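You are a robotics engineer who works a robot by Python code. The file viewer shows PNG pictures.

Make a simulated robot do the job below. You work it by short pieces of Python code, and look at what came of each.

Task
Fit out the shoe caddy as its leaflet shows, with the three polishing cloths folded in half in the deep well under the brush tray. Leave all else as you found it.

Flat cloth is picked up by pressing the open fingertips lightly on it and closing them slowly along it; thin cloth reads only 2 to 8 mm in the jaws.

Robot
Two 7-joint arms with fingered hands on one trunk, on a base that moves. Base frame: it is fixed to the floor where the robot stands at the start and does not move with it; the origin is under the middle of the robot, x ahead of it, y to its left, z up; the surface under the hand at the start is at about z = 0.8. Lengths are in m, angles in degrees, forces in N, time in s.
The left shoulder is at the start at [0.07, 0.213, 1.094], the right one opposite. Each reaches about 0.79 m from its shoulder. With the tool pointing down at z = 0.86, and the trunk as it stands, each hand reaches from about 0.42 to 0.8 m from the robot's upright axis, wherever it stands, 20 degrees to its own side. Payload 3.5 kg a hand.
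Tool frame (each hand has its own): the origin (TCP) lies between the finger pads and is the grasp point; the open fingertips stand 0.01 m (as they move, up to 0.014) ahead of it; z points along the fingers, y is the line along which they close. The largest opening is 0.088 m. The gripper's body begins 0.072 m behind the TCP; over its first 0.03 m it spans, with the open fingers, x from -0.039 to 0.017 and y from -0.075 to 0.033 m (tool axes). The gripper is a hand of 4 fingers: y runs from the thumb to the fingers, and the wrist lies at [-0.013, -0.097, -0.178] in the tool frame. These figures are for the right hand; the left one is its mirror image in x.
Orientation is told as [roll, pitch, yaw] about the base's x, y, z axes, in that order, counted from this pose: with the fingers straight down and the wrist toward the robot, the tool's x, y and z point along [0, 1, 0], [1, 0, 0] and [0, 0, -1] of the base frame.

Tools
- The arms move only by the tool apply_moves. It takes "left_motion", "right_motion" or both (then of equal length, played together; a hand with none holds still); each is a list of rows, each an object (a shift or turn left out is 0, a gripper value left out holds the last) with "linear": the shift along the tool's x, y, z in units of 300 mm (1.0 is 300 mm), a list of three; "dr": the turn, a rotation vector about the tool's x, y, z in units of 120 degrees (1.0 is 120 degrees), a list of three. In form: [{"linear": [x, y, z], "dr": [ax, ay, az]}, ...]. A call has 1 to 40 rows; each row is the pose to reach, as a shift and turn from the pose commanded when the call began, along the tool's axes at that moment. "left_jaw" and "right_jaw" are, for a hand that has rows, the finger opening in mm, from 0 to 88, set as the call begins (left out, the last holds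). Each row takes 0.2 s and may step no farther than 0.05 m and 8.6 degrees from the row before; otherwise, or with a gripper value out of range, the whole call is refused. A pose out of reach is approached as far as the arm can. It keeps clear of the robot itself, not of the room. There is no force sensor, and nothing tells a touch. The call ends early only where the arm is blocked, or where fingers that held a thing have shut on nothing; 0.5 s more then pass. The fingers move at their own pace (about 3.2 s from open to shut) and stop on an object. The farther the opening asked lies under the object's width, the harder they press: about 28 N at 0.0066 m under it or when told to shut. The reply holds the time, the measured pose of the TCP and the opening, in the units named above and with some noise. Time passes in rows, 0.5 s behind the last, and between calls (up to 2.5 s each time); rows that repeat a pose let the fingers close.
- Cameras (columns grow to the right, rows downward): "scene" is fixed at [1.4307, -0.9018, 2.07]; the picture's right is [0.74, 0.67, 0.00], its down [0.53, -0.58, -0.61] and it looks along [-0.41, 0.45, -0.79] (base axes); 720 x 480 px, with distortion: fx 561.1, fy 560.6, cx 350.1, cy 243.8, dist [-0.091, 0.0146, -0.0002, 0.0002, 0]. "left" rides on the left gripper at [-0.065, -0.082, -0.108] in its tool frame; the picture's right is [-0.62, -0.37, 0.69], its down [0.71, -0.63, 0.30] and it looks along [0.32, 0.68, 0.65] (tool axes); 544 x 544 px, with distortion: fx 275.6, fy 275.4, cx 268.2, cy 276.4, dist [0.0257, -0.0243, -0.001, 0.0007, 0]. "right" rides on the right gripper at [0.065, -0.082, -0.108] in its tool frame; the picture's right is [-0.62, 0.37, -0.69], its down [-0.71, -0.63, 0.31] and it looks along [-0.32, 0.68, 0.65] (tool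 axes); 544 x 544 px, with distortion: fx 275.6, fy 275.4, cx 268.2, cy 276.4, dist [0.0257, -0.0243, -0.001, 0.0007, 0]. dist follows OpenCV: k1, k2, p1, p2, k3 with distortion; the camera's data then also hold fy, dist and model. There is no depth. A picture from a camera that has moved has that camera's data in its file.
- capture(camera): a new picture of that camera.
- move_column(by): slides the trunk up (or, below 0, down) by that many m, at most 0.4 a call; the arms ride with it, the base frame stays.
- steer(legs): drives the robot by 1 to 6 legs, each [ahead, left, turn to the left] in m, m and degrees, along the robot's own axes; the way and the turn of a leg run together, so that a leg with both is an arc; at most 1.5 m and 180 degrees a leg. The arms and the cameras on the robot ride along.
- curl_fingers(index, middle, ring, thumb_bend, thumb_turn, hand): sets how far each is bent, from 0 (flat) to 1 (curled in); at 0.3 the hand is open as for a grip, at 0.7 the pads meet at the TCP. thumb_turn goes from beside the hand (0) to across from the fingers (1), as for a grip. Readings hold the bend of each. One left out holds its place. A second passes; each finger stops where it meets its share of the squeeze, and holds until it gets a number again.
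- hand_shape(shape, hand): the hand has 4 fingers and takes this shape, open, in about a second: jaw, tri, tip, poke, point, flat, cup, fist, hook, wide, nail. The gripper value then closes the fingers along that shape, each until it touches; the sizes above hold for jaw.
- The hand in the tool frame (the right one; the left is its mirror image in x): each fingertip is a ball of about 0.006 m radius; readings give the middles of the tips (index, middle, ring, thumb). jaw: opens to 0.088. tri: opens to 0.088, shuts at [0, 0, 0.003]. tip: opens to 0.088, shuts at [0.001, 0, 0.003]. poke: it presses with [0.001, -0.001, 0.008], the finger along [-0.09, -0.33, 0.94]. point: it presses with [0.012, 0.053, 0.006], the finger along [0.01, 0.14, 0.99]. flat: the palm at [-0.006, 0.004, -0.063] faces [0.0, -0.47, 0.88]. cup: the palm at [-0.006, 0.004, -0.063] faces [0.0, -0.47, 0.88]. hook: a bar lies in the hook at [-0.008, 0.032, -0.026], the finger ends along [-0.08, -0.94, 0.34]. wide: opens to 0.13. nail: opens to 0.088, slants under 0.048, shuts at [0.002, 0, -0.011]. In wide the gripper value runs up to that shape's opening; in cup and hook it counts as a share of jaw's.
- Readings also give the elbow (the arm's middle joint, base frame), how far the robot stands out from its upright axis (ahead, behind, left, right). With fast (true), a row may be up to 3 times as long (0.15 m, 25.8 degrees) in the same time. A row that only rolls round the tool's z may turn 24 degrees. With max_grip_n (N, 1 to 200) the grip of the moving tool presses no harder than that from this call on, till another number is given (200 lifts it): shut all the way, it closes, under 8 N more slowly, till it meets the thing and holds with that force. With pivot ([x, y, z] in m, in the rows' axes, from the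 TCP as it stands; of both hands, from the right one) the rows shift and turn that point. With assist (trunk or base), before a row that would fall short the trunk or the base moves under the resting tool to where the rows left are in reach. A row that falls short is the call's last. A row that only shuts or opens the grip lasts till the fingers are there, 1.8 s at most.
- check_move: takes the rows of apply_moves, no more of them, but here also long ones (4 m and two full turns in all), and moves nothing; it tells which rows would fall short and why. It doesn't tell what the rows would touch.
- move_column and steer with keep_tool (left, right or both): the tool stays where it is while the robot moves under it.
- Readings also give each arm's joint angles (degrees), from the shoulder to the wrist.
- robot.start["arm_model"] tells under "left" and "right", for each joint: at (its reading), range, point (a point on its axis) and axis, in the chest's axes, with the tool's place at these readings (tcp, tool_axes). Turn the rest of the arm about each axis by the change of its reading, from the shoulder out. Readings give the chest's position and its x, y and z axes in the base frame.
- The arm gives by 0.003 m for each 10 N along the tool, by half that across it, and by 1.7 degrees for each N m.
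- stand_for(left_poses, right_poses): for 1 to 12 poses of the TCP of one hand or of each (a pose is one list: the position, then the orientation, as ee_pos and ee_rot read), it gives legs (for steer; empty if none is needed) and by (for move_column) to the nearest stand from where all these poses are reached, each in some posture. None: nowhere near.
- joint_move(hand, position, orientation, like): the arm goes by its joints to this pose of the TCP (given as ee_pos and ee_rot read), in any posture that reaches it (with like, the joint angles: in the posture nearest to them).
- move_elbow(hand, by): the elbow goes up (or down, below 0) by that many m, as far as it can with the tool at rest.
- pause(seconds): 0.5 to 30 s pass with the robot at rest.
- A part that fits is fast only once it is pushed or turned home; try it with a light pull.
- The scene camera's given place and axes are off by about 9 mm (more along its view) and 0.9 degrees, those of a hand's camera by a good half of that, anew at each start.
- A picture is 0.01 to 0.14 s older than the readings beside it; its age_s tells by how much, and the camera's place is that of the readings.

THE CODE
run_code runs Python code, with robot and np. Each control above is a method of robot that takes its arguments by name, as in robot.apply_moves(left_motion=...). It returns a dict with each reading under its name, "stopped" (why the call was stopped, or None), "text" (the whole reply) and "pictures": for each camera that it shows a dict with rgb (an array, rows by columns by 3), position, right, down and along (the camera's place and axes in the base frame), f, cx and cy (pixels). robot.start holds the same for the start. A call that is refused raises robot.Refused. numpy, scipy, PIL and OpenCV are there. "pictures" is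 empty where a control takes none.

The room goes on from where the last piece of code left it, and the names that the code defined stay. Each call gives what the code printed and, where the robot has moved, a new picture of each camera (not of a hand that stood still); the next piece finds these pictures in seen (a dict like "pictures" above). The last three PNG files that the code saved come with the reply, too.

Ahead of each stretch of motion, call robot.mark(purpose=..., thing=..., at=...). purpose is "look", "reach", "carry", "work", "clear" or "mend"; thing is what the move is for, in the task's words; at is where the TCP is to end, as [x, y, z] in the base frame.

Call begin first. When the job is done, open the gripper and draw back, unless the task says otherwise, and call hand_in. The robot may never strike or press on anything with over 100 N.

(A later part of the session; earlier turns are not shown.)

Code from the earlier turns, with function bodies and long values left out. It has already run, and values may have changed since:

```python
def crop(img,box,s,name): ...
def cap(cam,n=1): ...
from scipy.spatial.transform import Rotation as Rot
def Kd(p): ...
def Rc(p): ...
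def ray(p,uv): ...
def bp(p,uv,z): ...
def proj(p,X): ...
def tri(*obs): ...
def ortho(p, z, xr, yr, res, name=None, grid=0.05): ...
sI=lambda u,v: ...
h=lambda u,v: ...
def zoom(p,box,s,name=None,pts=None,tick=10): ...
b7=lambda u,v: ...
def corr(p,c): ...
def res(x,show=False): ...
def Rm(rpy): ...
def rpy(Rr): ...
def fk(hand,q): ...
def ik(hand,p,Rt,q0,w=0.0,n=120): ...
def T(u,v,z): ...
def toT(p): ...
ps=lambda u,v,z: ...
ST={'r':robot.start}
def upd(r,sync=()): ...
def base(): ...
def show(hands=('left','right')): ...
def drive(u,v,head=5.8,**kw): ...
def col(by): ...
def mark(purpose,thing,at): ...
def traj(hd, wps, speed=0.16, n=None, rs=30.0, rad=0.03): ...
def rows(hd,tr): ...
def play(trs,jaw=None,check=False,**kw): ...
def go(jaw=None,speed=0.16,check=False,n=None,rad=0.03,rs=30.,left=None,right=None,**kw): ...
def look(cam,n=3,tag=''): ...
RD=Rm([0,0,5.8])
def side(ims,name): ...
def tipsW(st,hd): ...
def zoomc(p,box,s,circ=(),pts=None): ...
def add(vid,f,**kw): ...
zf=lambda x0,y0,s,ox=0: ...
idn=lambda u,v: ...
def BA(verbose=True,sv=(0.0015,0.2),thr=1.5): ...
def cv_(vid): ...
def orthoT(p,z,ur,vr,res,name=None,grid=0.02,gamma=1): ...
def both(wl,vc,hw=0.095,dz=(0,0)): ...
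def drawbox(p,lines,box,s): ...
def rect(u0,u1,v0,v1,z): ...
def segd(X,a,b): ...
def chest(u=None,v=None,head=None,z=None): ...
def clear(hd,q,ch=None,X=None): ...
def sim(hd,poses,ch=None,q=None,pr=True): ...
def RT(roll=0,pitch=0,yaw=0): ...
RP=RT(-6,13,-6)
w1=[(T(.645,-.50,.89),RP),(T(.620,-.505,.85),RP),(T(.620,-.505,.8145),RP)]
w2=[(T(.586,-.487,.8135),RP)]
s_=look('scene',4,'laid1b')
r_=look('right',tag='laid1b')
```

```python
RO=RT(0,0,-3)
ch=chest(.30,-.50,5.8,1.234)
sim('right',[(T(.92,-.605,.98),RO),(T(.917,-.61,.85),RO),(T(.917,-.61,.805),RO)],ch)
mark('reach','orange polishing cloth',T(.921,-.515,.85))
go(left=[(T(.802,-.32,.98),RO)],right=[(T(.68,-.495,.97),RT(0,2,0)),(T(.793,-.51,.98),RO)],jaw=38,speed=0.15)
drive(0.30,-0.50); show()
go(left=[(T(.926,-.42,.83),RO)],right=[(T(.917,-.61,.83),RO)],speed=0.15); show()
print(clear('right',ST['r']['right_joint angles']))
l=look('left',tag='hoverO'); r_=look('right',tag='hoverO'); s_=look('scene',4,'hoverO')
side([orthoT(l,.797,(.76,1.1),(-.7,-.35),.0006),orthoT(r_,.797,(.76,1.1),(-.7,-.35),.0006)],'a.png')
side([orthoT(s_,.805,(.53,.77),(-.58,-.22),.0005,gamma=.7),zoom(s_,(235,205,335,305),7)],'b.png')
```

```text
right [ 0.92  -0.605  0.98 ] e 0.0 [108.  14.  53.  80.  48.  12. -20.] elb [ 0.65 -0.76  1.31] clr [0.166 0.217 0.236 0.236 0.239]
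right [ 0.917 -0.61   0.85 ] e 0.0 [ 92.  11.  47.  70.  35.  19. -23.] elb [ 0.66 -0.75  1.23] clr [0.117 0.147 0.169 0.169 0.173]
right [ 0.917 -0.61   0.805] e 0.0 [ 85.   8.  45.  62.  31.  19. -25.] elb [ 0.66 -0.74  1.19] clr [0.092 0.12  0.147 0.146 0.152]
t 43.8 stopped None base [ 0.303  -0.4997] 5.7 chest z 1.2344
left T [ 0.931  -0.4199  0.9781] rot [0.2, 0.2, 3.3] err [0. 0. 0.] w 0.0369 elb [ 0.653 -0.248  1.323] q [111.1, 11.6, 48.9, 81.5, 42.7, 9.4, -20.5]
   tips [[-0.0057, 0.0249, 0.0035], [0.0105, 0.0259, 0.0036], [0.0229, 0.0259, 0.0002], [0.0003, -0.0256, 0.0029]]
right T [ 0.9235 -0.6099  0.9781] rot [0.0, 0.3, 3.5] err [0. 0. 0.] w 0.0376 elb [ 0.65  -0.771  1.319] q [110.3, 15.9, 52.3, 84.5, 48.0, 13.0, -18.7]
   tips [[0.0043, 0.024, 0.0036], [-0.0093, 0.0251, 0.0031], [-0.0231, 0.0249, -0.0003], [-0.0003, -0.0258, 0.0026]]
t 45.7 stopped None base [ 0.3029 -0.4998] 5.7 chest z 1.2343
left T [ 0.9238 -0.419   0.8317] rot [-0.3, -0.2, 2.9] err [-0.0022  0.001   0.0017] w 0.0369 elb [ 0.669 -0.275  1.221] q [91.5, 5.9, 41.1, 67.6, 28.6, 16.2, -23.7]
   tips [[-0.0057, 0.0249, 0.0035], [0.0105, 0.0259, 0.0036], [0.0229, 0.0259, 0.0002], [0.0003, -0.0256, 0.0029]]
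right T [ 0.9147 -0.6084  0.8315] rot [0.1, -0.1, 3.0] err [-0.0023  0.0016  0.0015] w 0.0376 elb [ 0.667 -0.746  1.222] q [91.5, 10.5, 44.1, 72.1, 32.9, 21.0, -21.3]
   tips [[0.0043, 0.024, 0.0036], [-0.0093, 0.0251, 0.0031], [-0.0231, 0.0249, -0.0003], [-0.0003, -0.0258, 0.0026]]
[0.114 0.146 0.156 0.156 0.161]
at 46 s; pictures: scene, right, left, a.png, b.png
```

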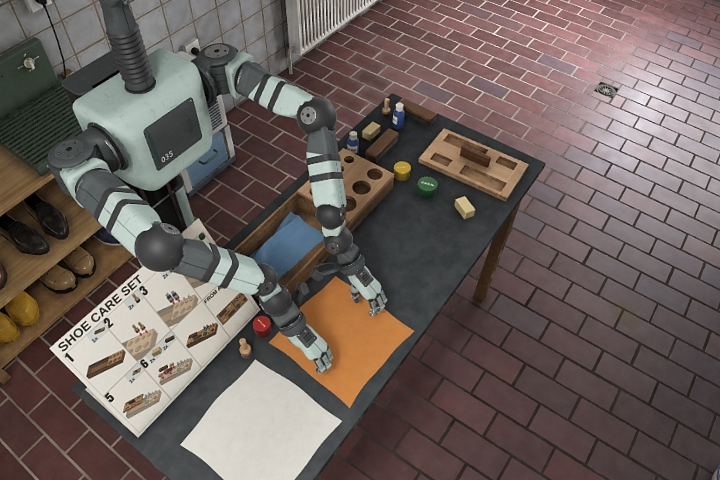

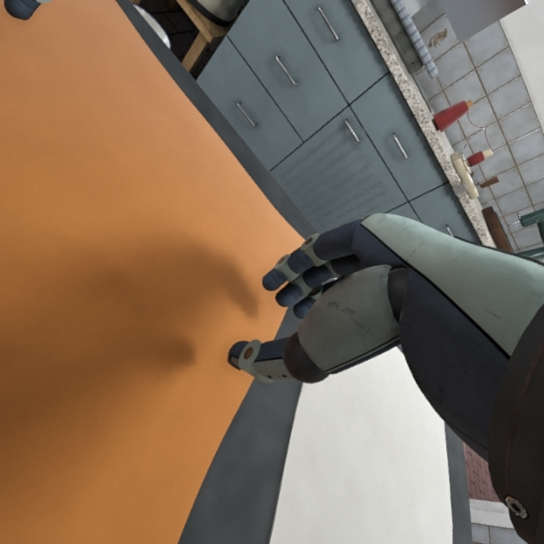

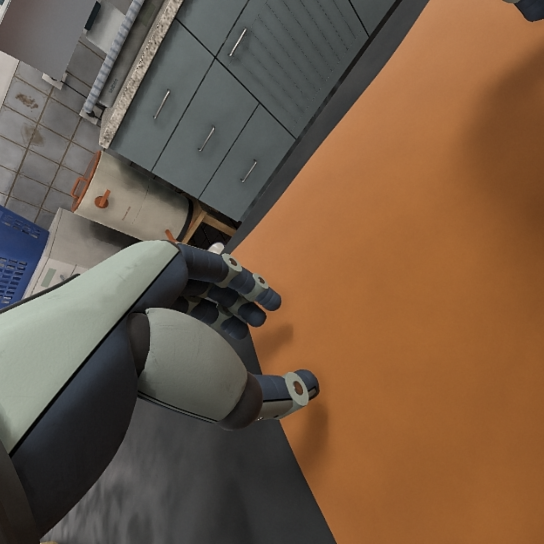

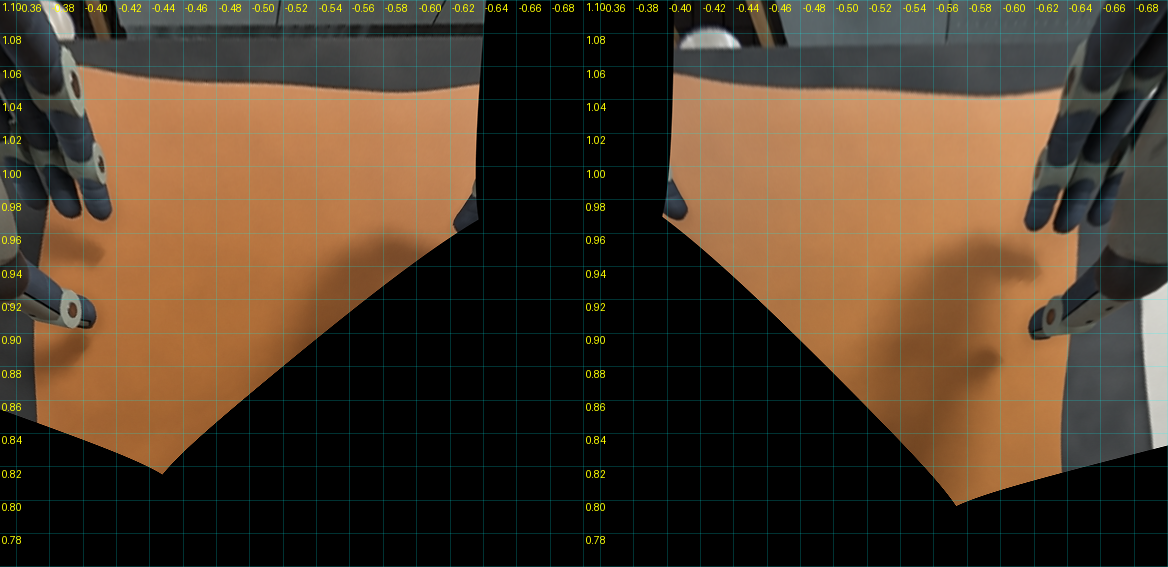

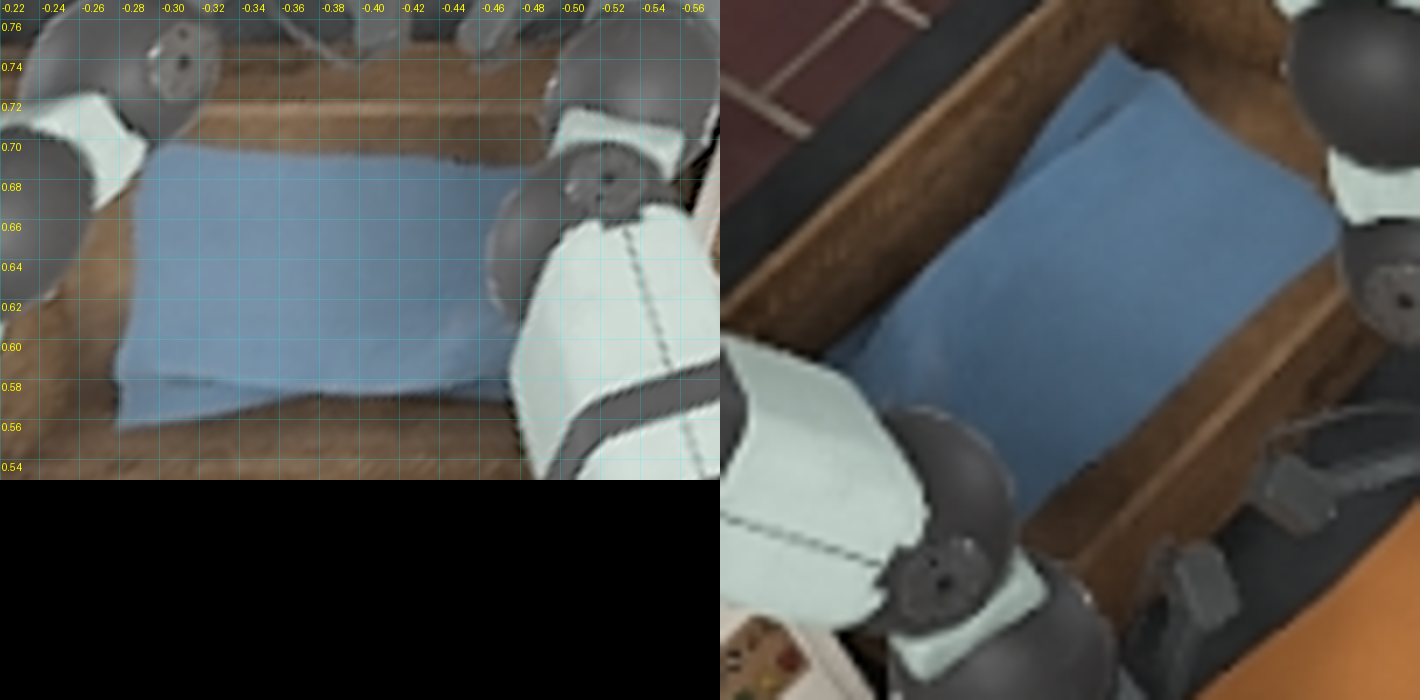

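```python
mark('work','orange polishing cloth',T(.921,-.508,.805))
go(left=[(T(.926,-.413,.818),RO),(T(.926,-.413,.804),RO)],right=[(T(.917,-.603,.818),RO),(T(.917,-.603,.803),RO)],speed=0.04); show()
go(left=[(T(.926,-.413,.804),RO)],right=[(T(.917,-.603,.803),RO)],jaw=0,n=7,max_grip_n=14); show()
s_=look('scene',3,'pinchO'); orthoT(s_,0.797,(0.75,1.1),(-0.69,-0.34),0.0005,'a.png')
```

```text
t 47.2 stopped None base [ 0.303  -0.4997] 5.7 chest z 1.2346
left T [ 0.924  -0.4116  0.8083] rot [-0.3, -0.3, 2.9] err [-0.002   0.0014  0.0043] w 0.0376 elb [ 0.667 -0.278  1.201] q [87.8, 5.3, 39.4, 63.5, 25.7, 15.8, -25.0]
   tips [[-0.0057, 0.0249, 0.0035], [0.0105, 0.0259, 0.0036], [0.0229, 0.0259, 0.0002], [0.0003, -0.0256, 0.0029]]
right T [ 0.9156 -0.601   0.8078] rot [0.1, -0.3, 3.0] err [-0.0014  0.002   0.0048] w 0.0381 elb [ 0.666 -0.732  1.2  ] q [87.3, 7.7, 43.2, 66.4, 30.9, 20.4, -21.9]
   tips [[0.0043, 0.024, 0.0036], [-0.0086, 0.0246, 0.0026], [-0.0231, 0.0249, -0.0003], [-0.0019, -0.0261, 0.0028]]
STOPPED stopped in row 6 (right hand): the held thing left the tool; the commanded pose is now the measured one clock: 50.7
left_ee_pos: [0.9608, -0.3157, 0.8061]
left_ee_rot: [-0.3, -0.2, 2.9]
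left_grip_width: 0.001
left_shape: jaw
left_bend: [0.72, 0.72, 0.72, 0.67, 1.0]
left_fingertips: [[-0.0039, -0.0038, 0.0006], [0.0087, 0.0033, 0.0004], [0.0231, -0.0018, 0.0003], [0.0032, -0.0045, -0.0009]]
left_joint 
t 50.7 stopped stopped in row 6 (right hand): the held thing left the tool; the commanded pose is now the measured one base [ 0.303  -0.4997] 5.7 chest z 1.2333
left T [ 0.924  -0.4112  0.8061] rot [-0.3, -0.2, 2.9] err [0. 0. 0.] w 0.001 elb [ 0.667 -0.277  1.2  ] q [88.0, 5.4, 39.4, 63.9, 25.7, 15.9, -25.0]
   tips [[-0.0039, -0.0038, 0.0006], [0.0087, 0.0033, 0.0004], [0.0231, -0.0018, 0.0003], [0.0032, -0.0045, -0.0009]]
right T [ 0.9156 -0.6008  0.8057] rot [0.1, -0.2, 3.0] err [0. 0. 0.] w 0.0019 elb [ 0.666 -0.734  1.197] q [87.1, 8.2, 44.2, 66.6, 31.3, 20.9, -22.7]
   tips [[0.0048, -0.0032, 0.0014], [-0.0088, 0.0046, 0.0012], [-0.023, -0.0009, 0.0001], [-0.0031, -0.0043, 0.0003]]
at 51 s; pictures: scene, right, left, a.png
```

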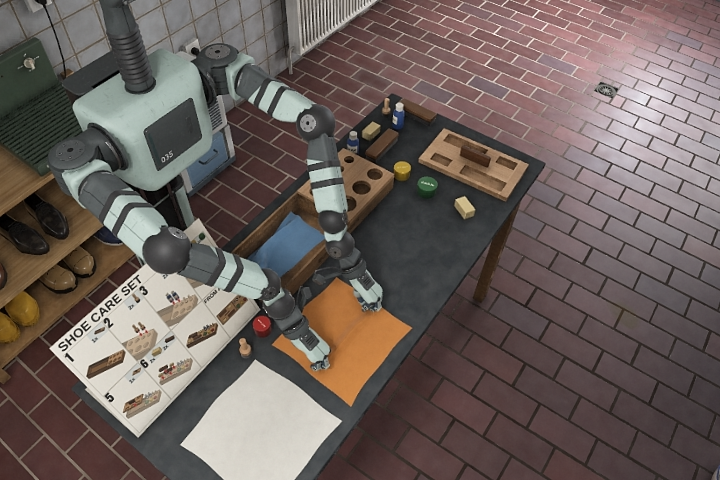

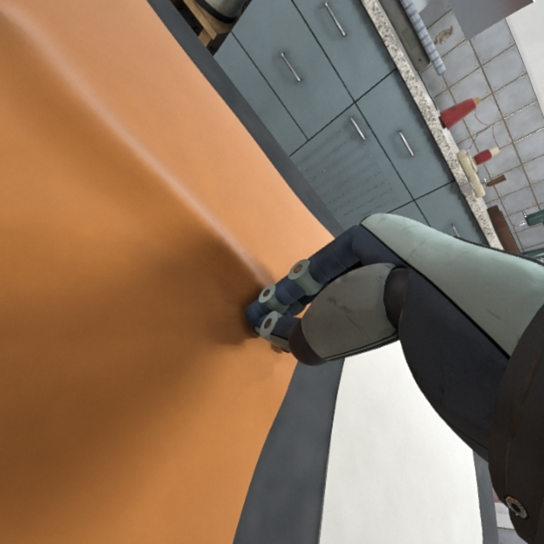

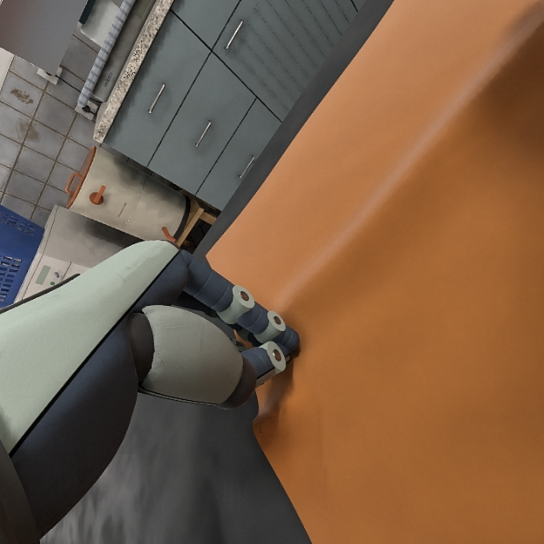

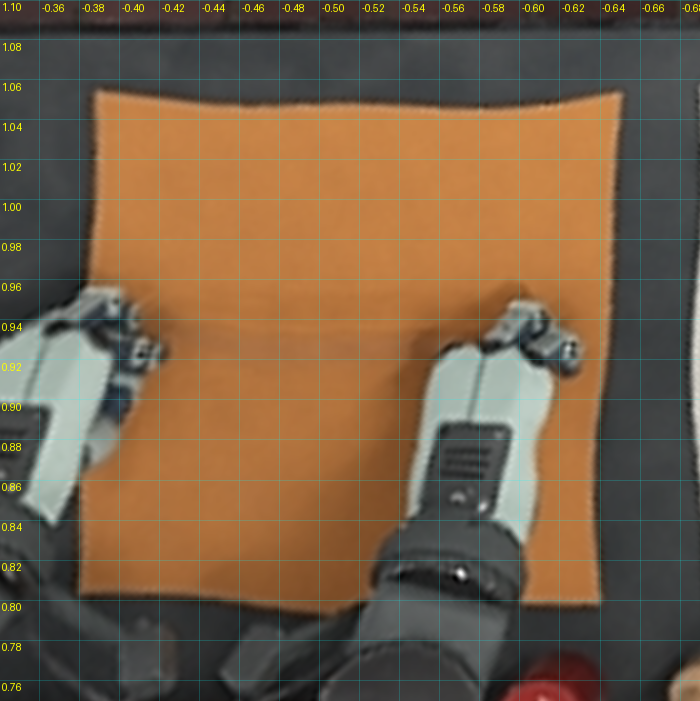

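```python
mark('mend','orange polishing cloth',T(.927,-.508,.805))
go(left=[(T(.924,-.412,.822),RO)],right=[(T(.916,-.601,.822),RO)],n=3)
go(left=[(T(.928,-.413,.824),RO)],right=[(T(.922,-.601,.824),RO)],n=6,jaw=52,max_grip_n=200); show()
l=look('left',tag='hoverO2'); r_=look('right',tag='hoverO2'); s_=look('scene',3,'hoverO2')
side([orthoT(l,.80,(.76,1.1),(-.68,-.35),.0006),orthoT(r_,.80,(.76,1.1),(-.68,-.35),.0006),orthoT(s_,.797,(.76,1.1),(-.68,-.35),.0006)],'a.png')
```

```text
t 54.2 stopped None base [ 0.303  -0.4997] 5.7 chest z 1.2333
left T [ 0.9278 -0.4132  0.8245] rot [0.1, 0.2, 2.9] err [-0.0002 -0.0002  0.0005] w 0.0502 elb [ 0.668 -0.277  1.214] q [90.6, 5.4, 40.0, 65.2, 27.9, 14.6, -24.3]
   tips [[-0.0045, 0.0316, 0.0024], [0.0092, 0.032, 0.0034], [0.0235, 0.0318, 0.0005], [0.0006, -0.033, 0.0031]]
right T [ 0.922  -0.6009  0.8236] rot [0.1, -0.1, 3.0] err [-0.      0.0001 -0.0004] w 0.0513 elb [ 0.667 -0.736  1.21 ] q [89.5, 8.6, 44.8, 67.7, 32.8, 19.6, -22.3]
   tips [[0.0046, 0.0322, 0.0049], [-0.009, 0.0317, 0.0032], [-0.0224, 0.0324, -0.0001], [-0.0002, -0.0333, 0.0024]]
at 54 s; pictures: scene, right, left, a.png
```

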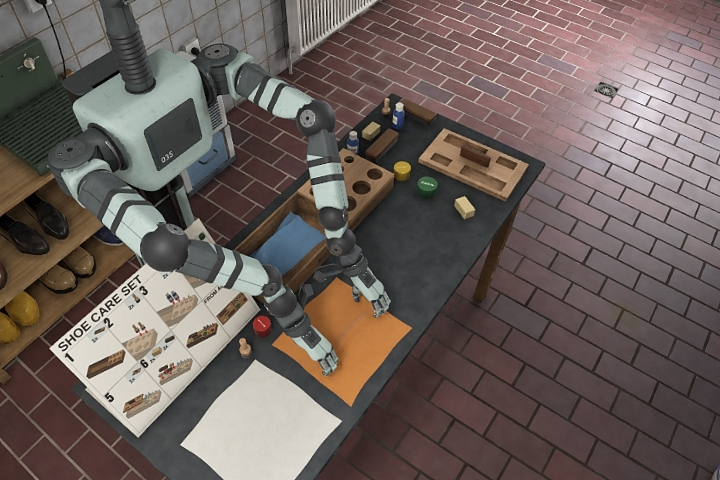

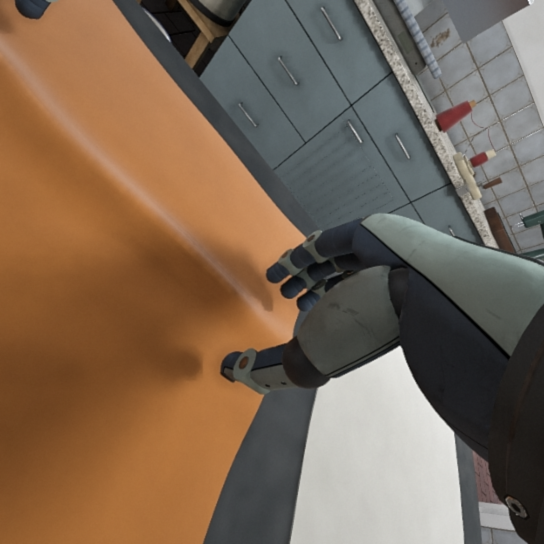

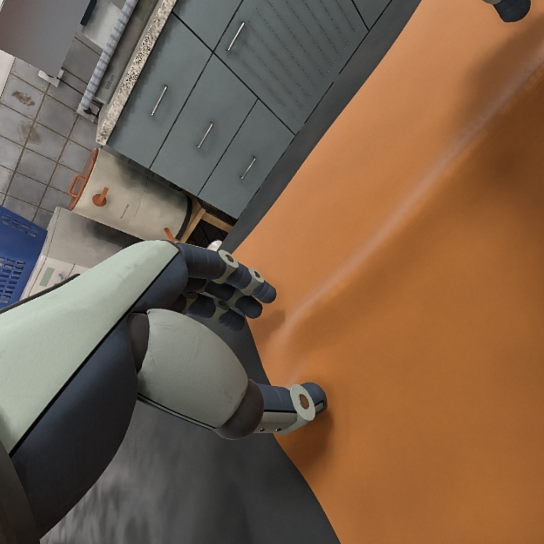

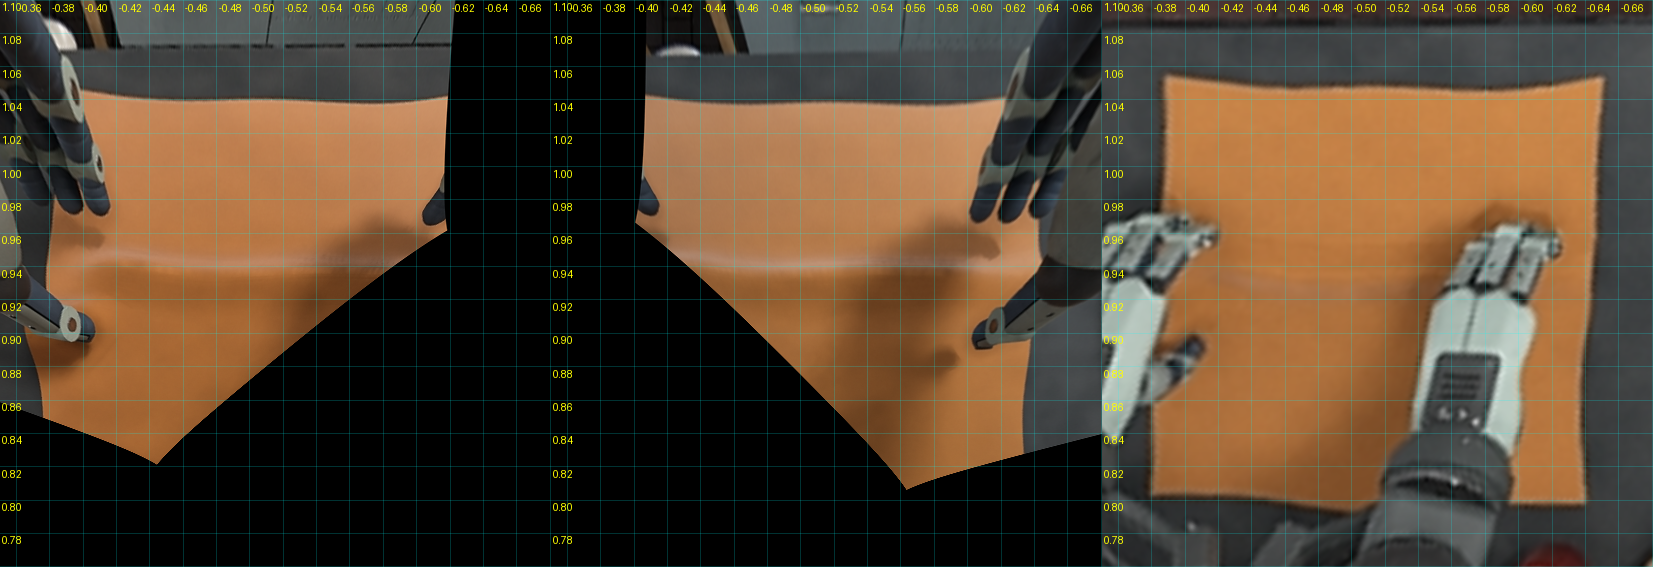

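```python
mark('work','orange polishing cloth',T(.922,-.508,.805))
go(left=[(T(.924,-.413,.815),RO),(T(.924,-.413,.8045),RO)],right=[(T(.920,-.601,.815),RO),(T(.920,-.601,.8042),RO)],speed=0.035); show()
go(left=[(T(.924,-.413,.8045),RO)],right=[(T(.920,-.601,.8037),RO)],jaw=0,n=9); show()
s_=look('scene',3,'pinchO'); orthoT(s_,0.797,(0.75,1.1),(-0.69,-0.34),0.0005,'a.png')
```

```text
t 55.2 stopped None base [ 0.303  -0.4997] 5.7 chest z 1.2335
left T [ 0.9246 -0.4134  0.808 ] rot [0.1, -0.2, 3.0] err [ 0.0006 -0.0004  0.0035] w 0.0503 elb [ 0.667 -0.281  1.201] q [88.0, 4.5, 39.1, 63.0, 26.3, 15.4, -24.6]
   tips [[-0.0045, 0.0316, 0.0024], [0.0092, 0.032, 0.0034], [0.0235, 0.0318, 0.0005], [0.0006, -0.033, 0.0031]]
right T [ 0.9204 -0.6014  0.8073] rot [0.1, -0.4, 3.0] err [ 0.0004 -0.0004  0.0031] w 0.0513 elb [ 0.667 -0.731  1.197] q [86.9, 7.5, 43.8, 64.8, 30.9, 19.7, -22.8]
   tips [[0.0046, 0.0322, 0.0049], [-0.0105, 0.0313, 0.0029], [-0.0224, 0.0324, -0.0001], [-0.0002, -0.0333, 0.0024]]
STOPPED stopped in row 1 (right hand): the held thing left the tool; the commanded pose is now the measured one clock: 58.4
left_ee_pos: [0.9631, -0.317, 0.808]
left_ee_rot: [0.2, -0.3, 3.1]
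left_grip_width: 0.0092
left_shape: jaw
left_bend: [0.67, 0.69, 0.69, 0.68, 1.0]
left_fingertips: [[-0.0057, 0.0106, 0.0022], [0.0098, 0.0077, 0.0016], [0.0232, 0.0069, 0.0011], [-0.0014, -0.0013, -0.0013]]
left_joint ang
t 58.4 stopped stopped in row 1 (right hand): the held thing left the tool; the commanded pose is now the measured one base [ 0.303  -0.4997] 5.7 chest z 1.2333
left T [ 0.9261 -0.4127  0.808 ] rot [0.2, -0.3, 3.1] err [0. 0. 0.] w 0.0092 elb [ 0.667 -0.281  1.201] q [88.1, 4.6, 39.1, 63.1, 26.3, 15.5, -24.5]
   tips [[-0.0057, 0.0106, 0.0022], [0.0098, 0.0077, 0.0016], [0.0232, 0.0069, 0.0011], [-0.0014, -0.0013, -0.0013]]
right T [ 0.9227 -0.6007  0.8088] rot [0.1, -0.4, 3.0] err [0. 0. 0.] w 0.0 elb [ 0.667 -0.731  1.198] q [87.2, 7.5, 43.8, 64.8, 31.0, 19.6, -22.9]
   tips [[0.0042, 0.0022, 0.0037], [-0.0092, 0.0037, 0.0045], [-0.0226, -0.0019, -0.0001], [-0.0022, -0.0061, 0.0026]]
at 59 s; pictures: scene, right, left, a.png
```

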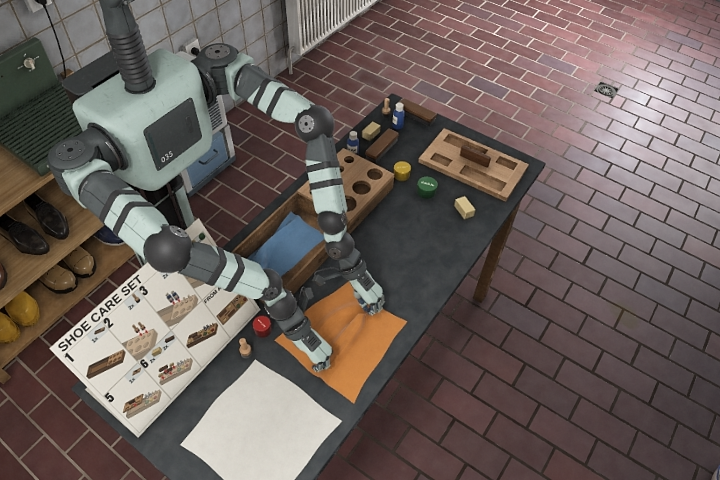

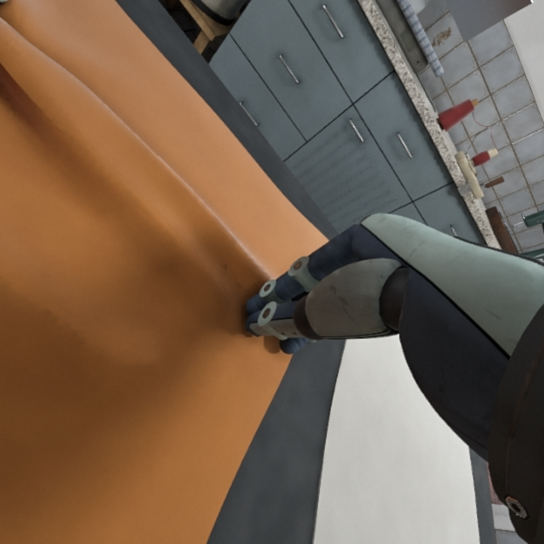

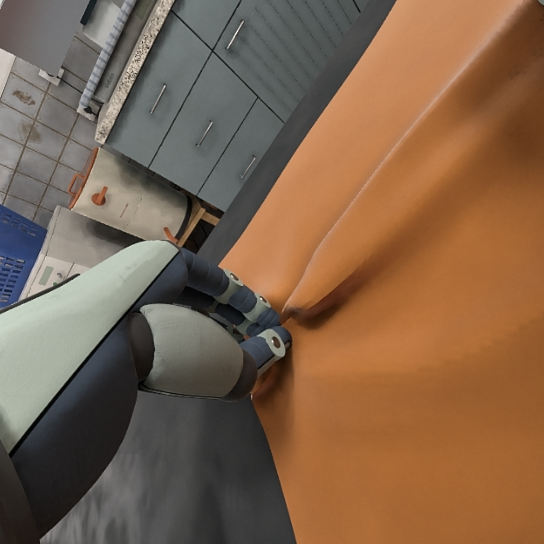

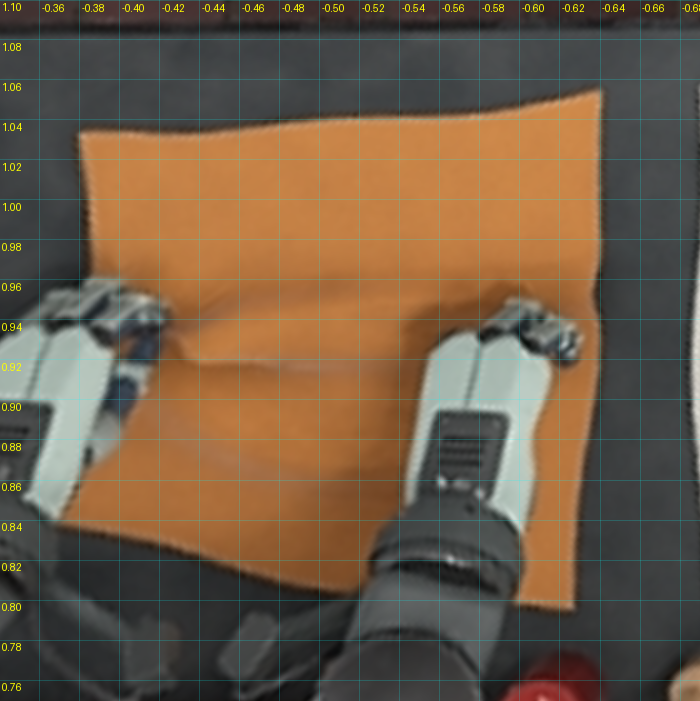

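```python
mark('mend','orange polishing cloth',T(.921,-.598,.805))
go(right=[(T(.922,-.600,.826),RO)],n=3)
go(right=[(T(.922,-.597,.828),RO)],n=7,jaw=62); show()
r_=look('right',tag='hoverO3'); s_=look('scene',3,'hoverO3')
side([orthoT(r_,.80,(.76,1.1),(-.68,-.35),.0006),orthoT(s_,.797,(.76,1.1),(-.68,-.35),.0006)],'a.png')
print(toT(tipsW(ST['r'],'right')))
```

```text
t 62.8 stopped None base [ 0.303  -0.4997] 5.7 chest z 1.2333
left T [ 0.9258 -0.413   0.8081] rot [0.1, -0.2, 3.0] err [-0.0003 -0.0003  0.0001] w 0.0082 elb [ 0.667 -0.281  1.201] q [88.1, 4.6, 39.1, 63.0, 26.3, 15.4, -24.5]
   tips [[-0.0015, 0.0105, 0.0022], [0.0098, 0.0077, 0.0016], [0.0235, 0.005, 0.0011], [-0.0005, 0.0001, -0.0005]]
right T [ 0.9203 -0.5973  0.8243] rot [0.1, -0.2, 3.0] err [-0.0017 -0.0003 -0.0037] w 0.0607 elb [ 0.667 -0.733  1.211] q [89.7, 8.0, 44.5, 67.8, 33.1, 19.7, -21.6]
   tips [[0.0049, 0.0371, 0.0028], [-0.0094, 0.0373, 0.0023], [-0.023, 0.0377, 0.001], [-0.0012, -0.0379, 0.0018]]
[[ 0.9576 -0.5942  0.8216]
 [ 0.9571 -0.6085  0.8221]
 [ 0.9568 -0.6221  0.8234]
 [ 0.8823 -0.5966  0.8224]]
at 63 s; pictures: scene, right, a.png
```

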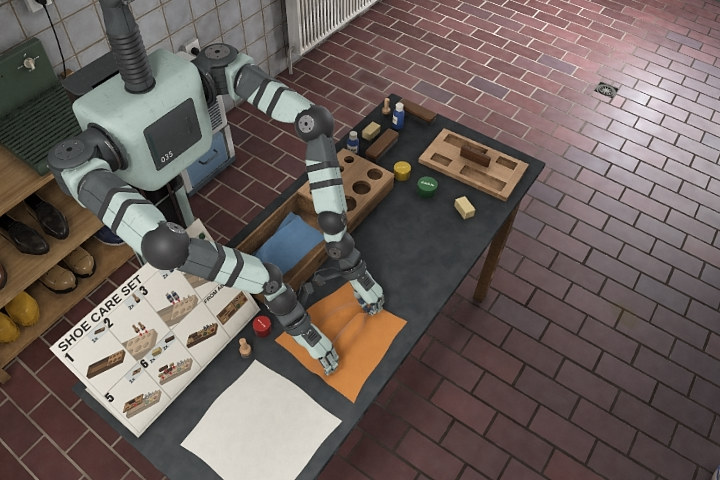

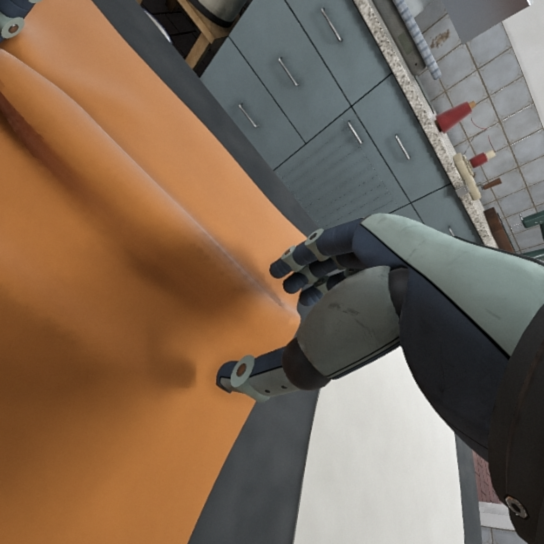

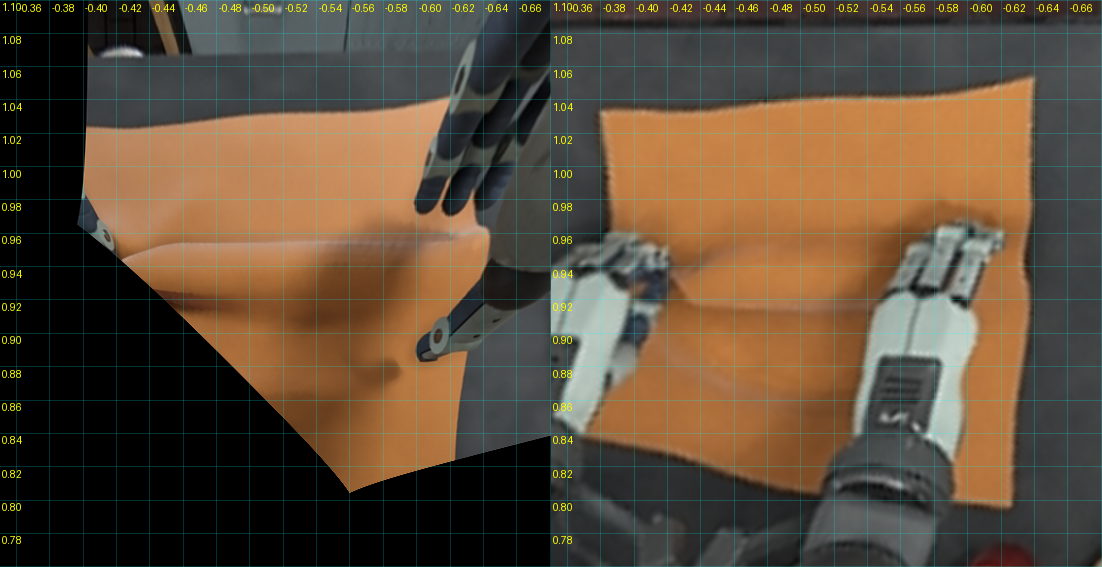

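```python
upd(ST['r'],('right',))
RO2=RT(0,-0.5,-3)
go(right=[(T(.925,-.594,.815),RO2),(T(.925,-.594,.8028),RO2)],speed=0.035); show(('right',))
go(right=[(T(.925,-.594,.8028),RO2)],jaw=0,n=6); show()
s_=look('scene',3,'pinchO'); orthoT(s_,0.797,(0.75,1.1),(-0.69,-0.34),0.0005,'a.png')
```

```text
t 64.0 stopped None base [ 0.303  -0.4997] 5.7 chest z 1.2331
right T [ 0.9259 -0.5939  0.8068] rot [0.1, -0.5, 2.5] err [0.0009 0.0001 0.004 ] w 0.0604 elb [ 0.666 -0.721  1.193] q [86.2, 5.6, 43.8, 62.0, 31.7, 18.6, -22.2]
   tips [[0.0049, 0.0371, 0.0028], [-0.0093, 0.0353, 0.0027], [-0.0233, 0.0381, -0.0007], [-0.0012, -0.0379, 0.0018]]
t 68.5 stopped None base [ 0.303  -0.4997] 5.7 chest z 1.233
left T [ 0.9256 -0.4114  0.8085] rot [0.2, -0.3, 3.1] err [-0.0006  0.0013  0.0005] w 0.0044 elb [ 0.667 -0.281  1.201] q [88.0, 4.6, 39.0, 62.8, 26.4, 15.3, -24.5]
   tips [[-0.0076, 0.012, 0.0031], [0.0083, 0.0056, 0.0037], [0.0233, 0.0039, 0.0012], [-0.0047, 0.0013, -0.0013]]
right T [ 0.9268 -0.5938  0.8081] rot [0.1, -0.5, 2.4] err [0.0018 0.0002 0.0053] w 0.0034 elb [ 0.666 -0.721  1.193] q [86.3, 5.6, 43.8, 61.8, 31.7, 18.4, -22.2]
   tips [[0.0053, 0.0073, 0.0031], [-0.0098, 0.0029, 0.0022], [-0.0252, 0.0021, -0.0003], [0.0029, -0.0017, -0.0011]]
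at 69 s; pictures: scene, right, left, a.png
```

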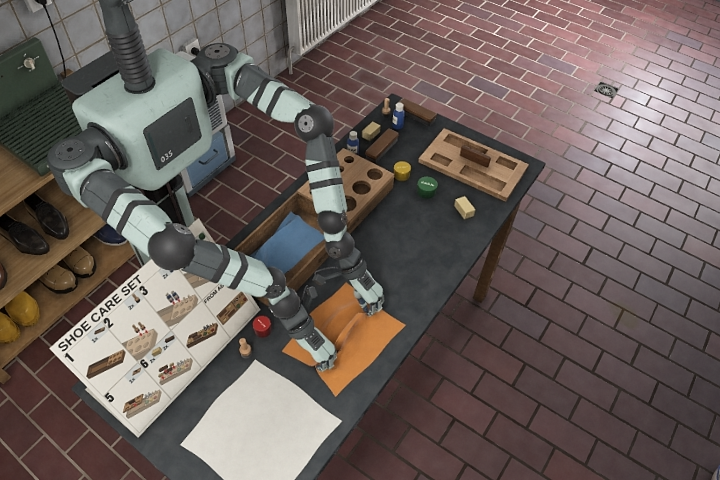

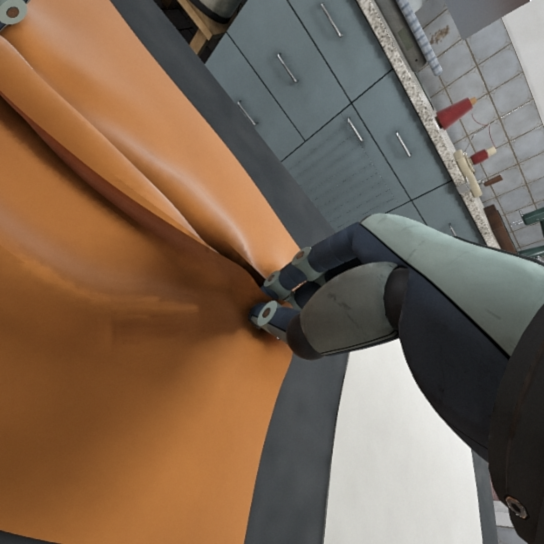

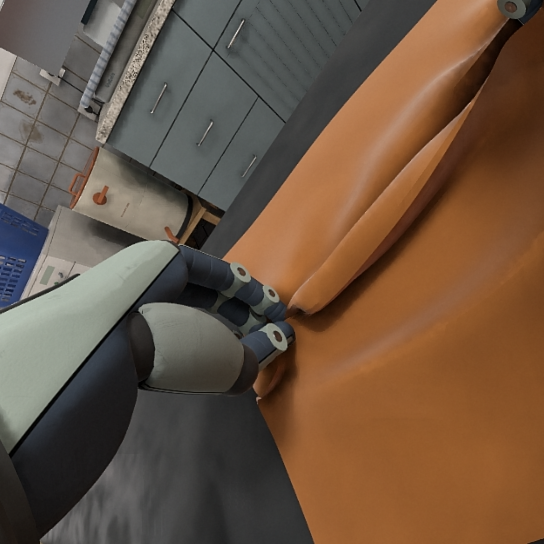

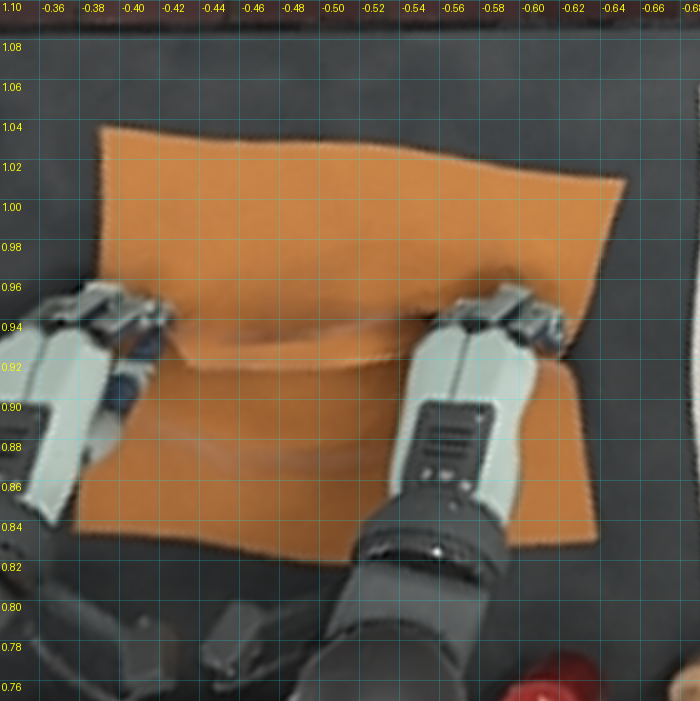

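```python
mark('work','orange polishing cloth',T(.925,-.503,.98))
go(left=[(T(.926,-.413,.87),RO),(T(.923,-.411,.983),RD)],right=[(T(.925,-.594,.866),RO2),(T(.922,-.594,.98),RD)],speed=0.08); show()
s_=look('scene',3,'liftO'); zoom(s_,(250,220,420,400),5,'a.png')
```

```text
t 72.0 stopped None base [ 0.303  -0.4997] 5.7 chest z 1.2331
left T [ 0.923  -0.4114  0.9815] rot [-0.3, 0.3, 5.8] err [-0.     -0.0004 -0.0015] w 0.0041 elb [ 0.651 -0.25   1.329] q [112.7, 11.1, 46.9, 82.7, 42.8, 8.6, -16.5]
   tips [[-0.0076, 0.012, 0.0031], [0.0083, 0.0056, 0.0037], [0.0233, 0.0039, 0.0012], [-0.0047, 0.0013, -0.0013]]
right T [ 0.9233 -0.5935  0.9805] rot [0.0, 0.3, 5.5] err [0.0013 0.0005 0.0005] w 0.0 elb [ 0.653 -0.76   1.319] q [110.6, 13.6, 51.0, 82.4, 45.9, 10.7, -19.5]
   tips [[0.006, 0.008, 0.0043], [-0.0101, -0.0032, 0.001], [-0.0232, -0.0011, 0.0003], [0.0033, 0.0005, 0.0005]]
at 72 s; pictures: scene, right, left, a.png
```

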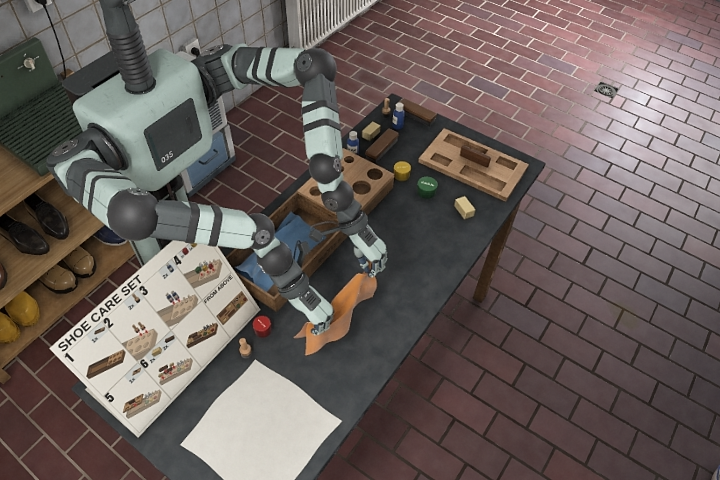

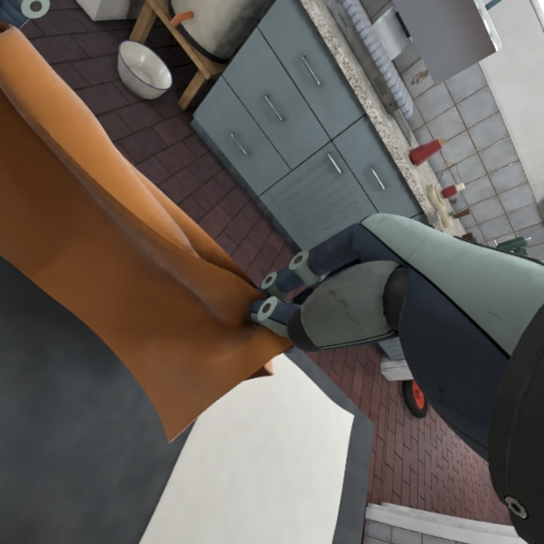

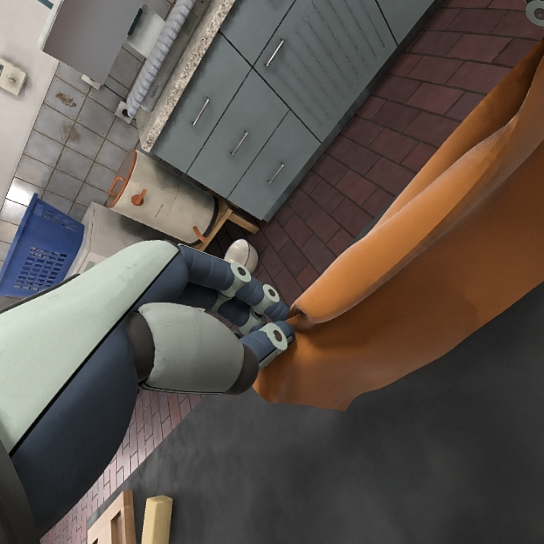

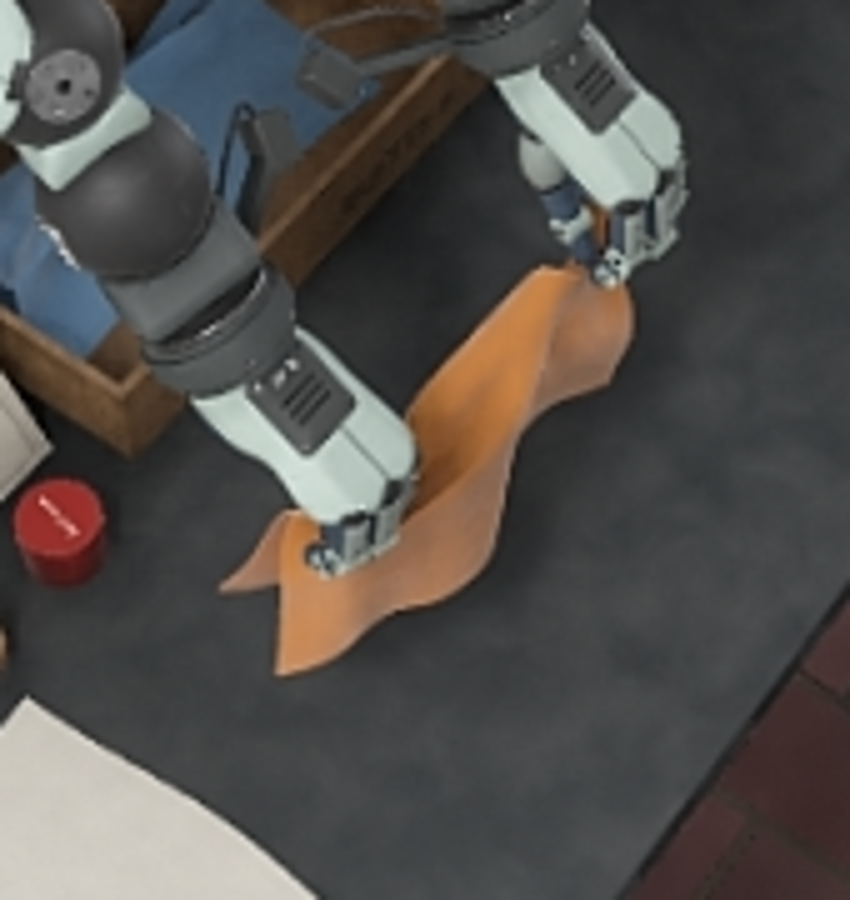

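```python
mark('carry','orange polishing cloth',T(.599,-.392,.835))
drive(0.178,-0.39); show()
go(**both([(.745,.955,RD),(.69,.925,RD),(.655,.885,RD)],-.392,hw=.096),speed=0.08); show()
print(clear('right',ST['r']['right_joint angles']))
s_=look('scene',3,'layO1'); zoom(s_,(210,170,370,320),6,'a.png')
```

```text
t 74.4 stopped None base [ 0.1795 -0.388 ] 5.9 chest z 1.2332
left T [ 0.7979 -0.2991  0.9819] rot [-0.3, 0.2, 5.8] err [0. 0. 0.] w 0.0041 elb [ 0.526 -0.139  1.328] q [112.7, 11.1, 46.9, 82.7, 42.8, 8.6, -16.5]
   tips [[-0.0076, 0.012, 0.0031], [0.0083, 0.0056, 0.0037], [0.0233, 0.0039, 0.0012], [-0.0047, 0.0013, -0.0013]]
right T [ 0.7981 -0.4816  0.9808] rot [0.0, 0.3, 5.6] err [0. 0. 0.] w 0.0 elb [ 0.528 -0.649  1.319] q [110.6, 13.6, 51.0, 82.4, 45.9, 10.7, -19.5]
   tips [[0.006, 0.008, 0.0043], [-0.0101, -0.0032, 0.001], [-0.0232, -0.0011, 0.0003], [0.0033, 0.0005, 0.0005]]
t 77.5 stopped None base [ 0.1795 -0.3881] 5.9 chest z 1.2329
left T [ 0.655  -0.2977  0.8854] rot [-0.1, -0.1, 5.8] err [-0.     -0.0017  0.0004] w 0.0041 elb [ 0.535 -0.13   1.294] q [106.1, 12.8, 43.5, 112.7, 47.2, 37.4, 3.9]
   tips [[-0.0076, 0.012, 0.0031], [0.0083, 0.0056, 0.0037], [0.0233, 0.0039, 0.0012], [-0.0047, 0.0013, -0.0013]]
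right T [ 0.655  -0.4876  0.8852] rot [0.2, 0.2, 5.7] err [-0.      0.0004  0.0002] w 0.0 elb [ 0.533 -0.668  1.283] q [103.9, 17.2, 46.7, 113.1, 49.0, 38.8, 0.2]
   tips [[0.006, 0.008, 0.0043], [-0.0101, -0.0032, 0.001], [-0.0232, -0.0011, 0.0003], [0.0033, 0.0005, 0.0005]]
[0.171 0.066 0.039 0.041 0.053]
at 78 s; pictures: scene, right, left, a.png
```

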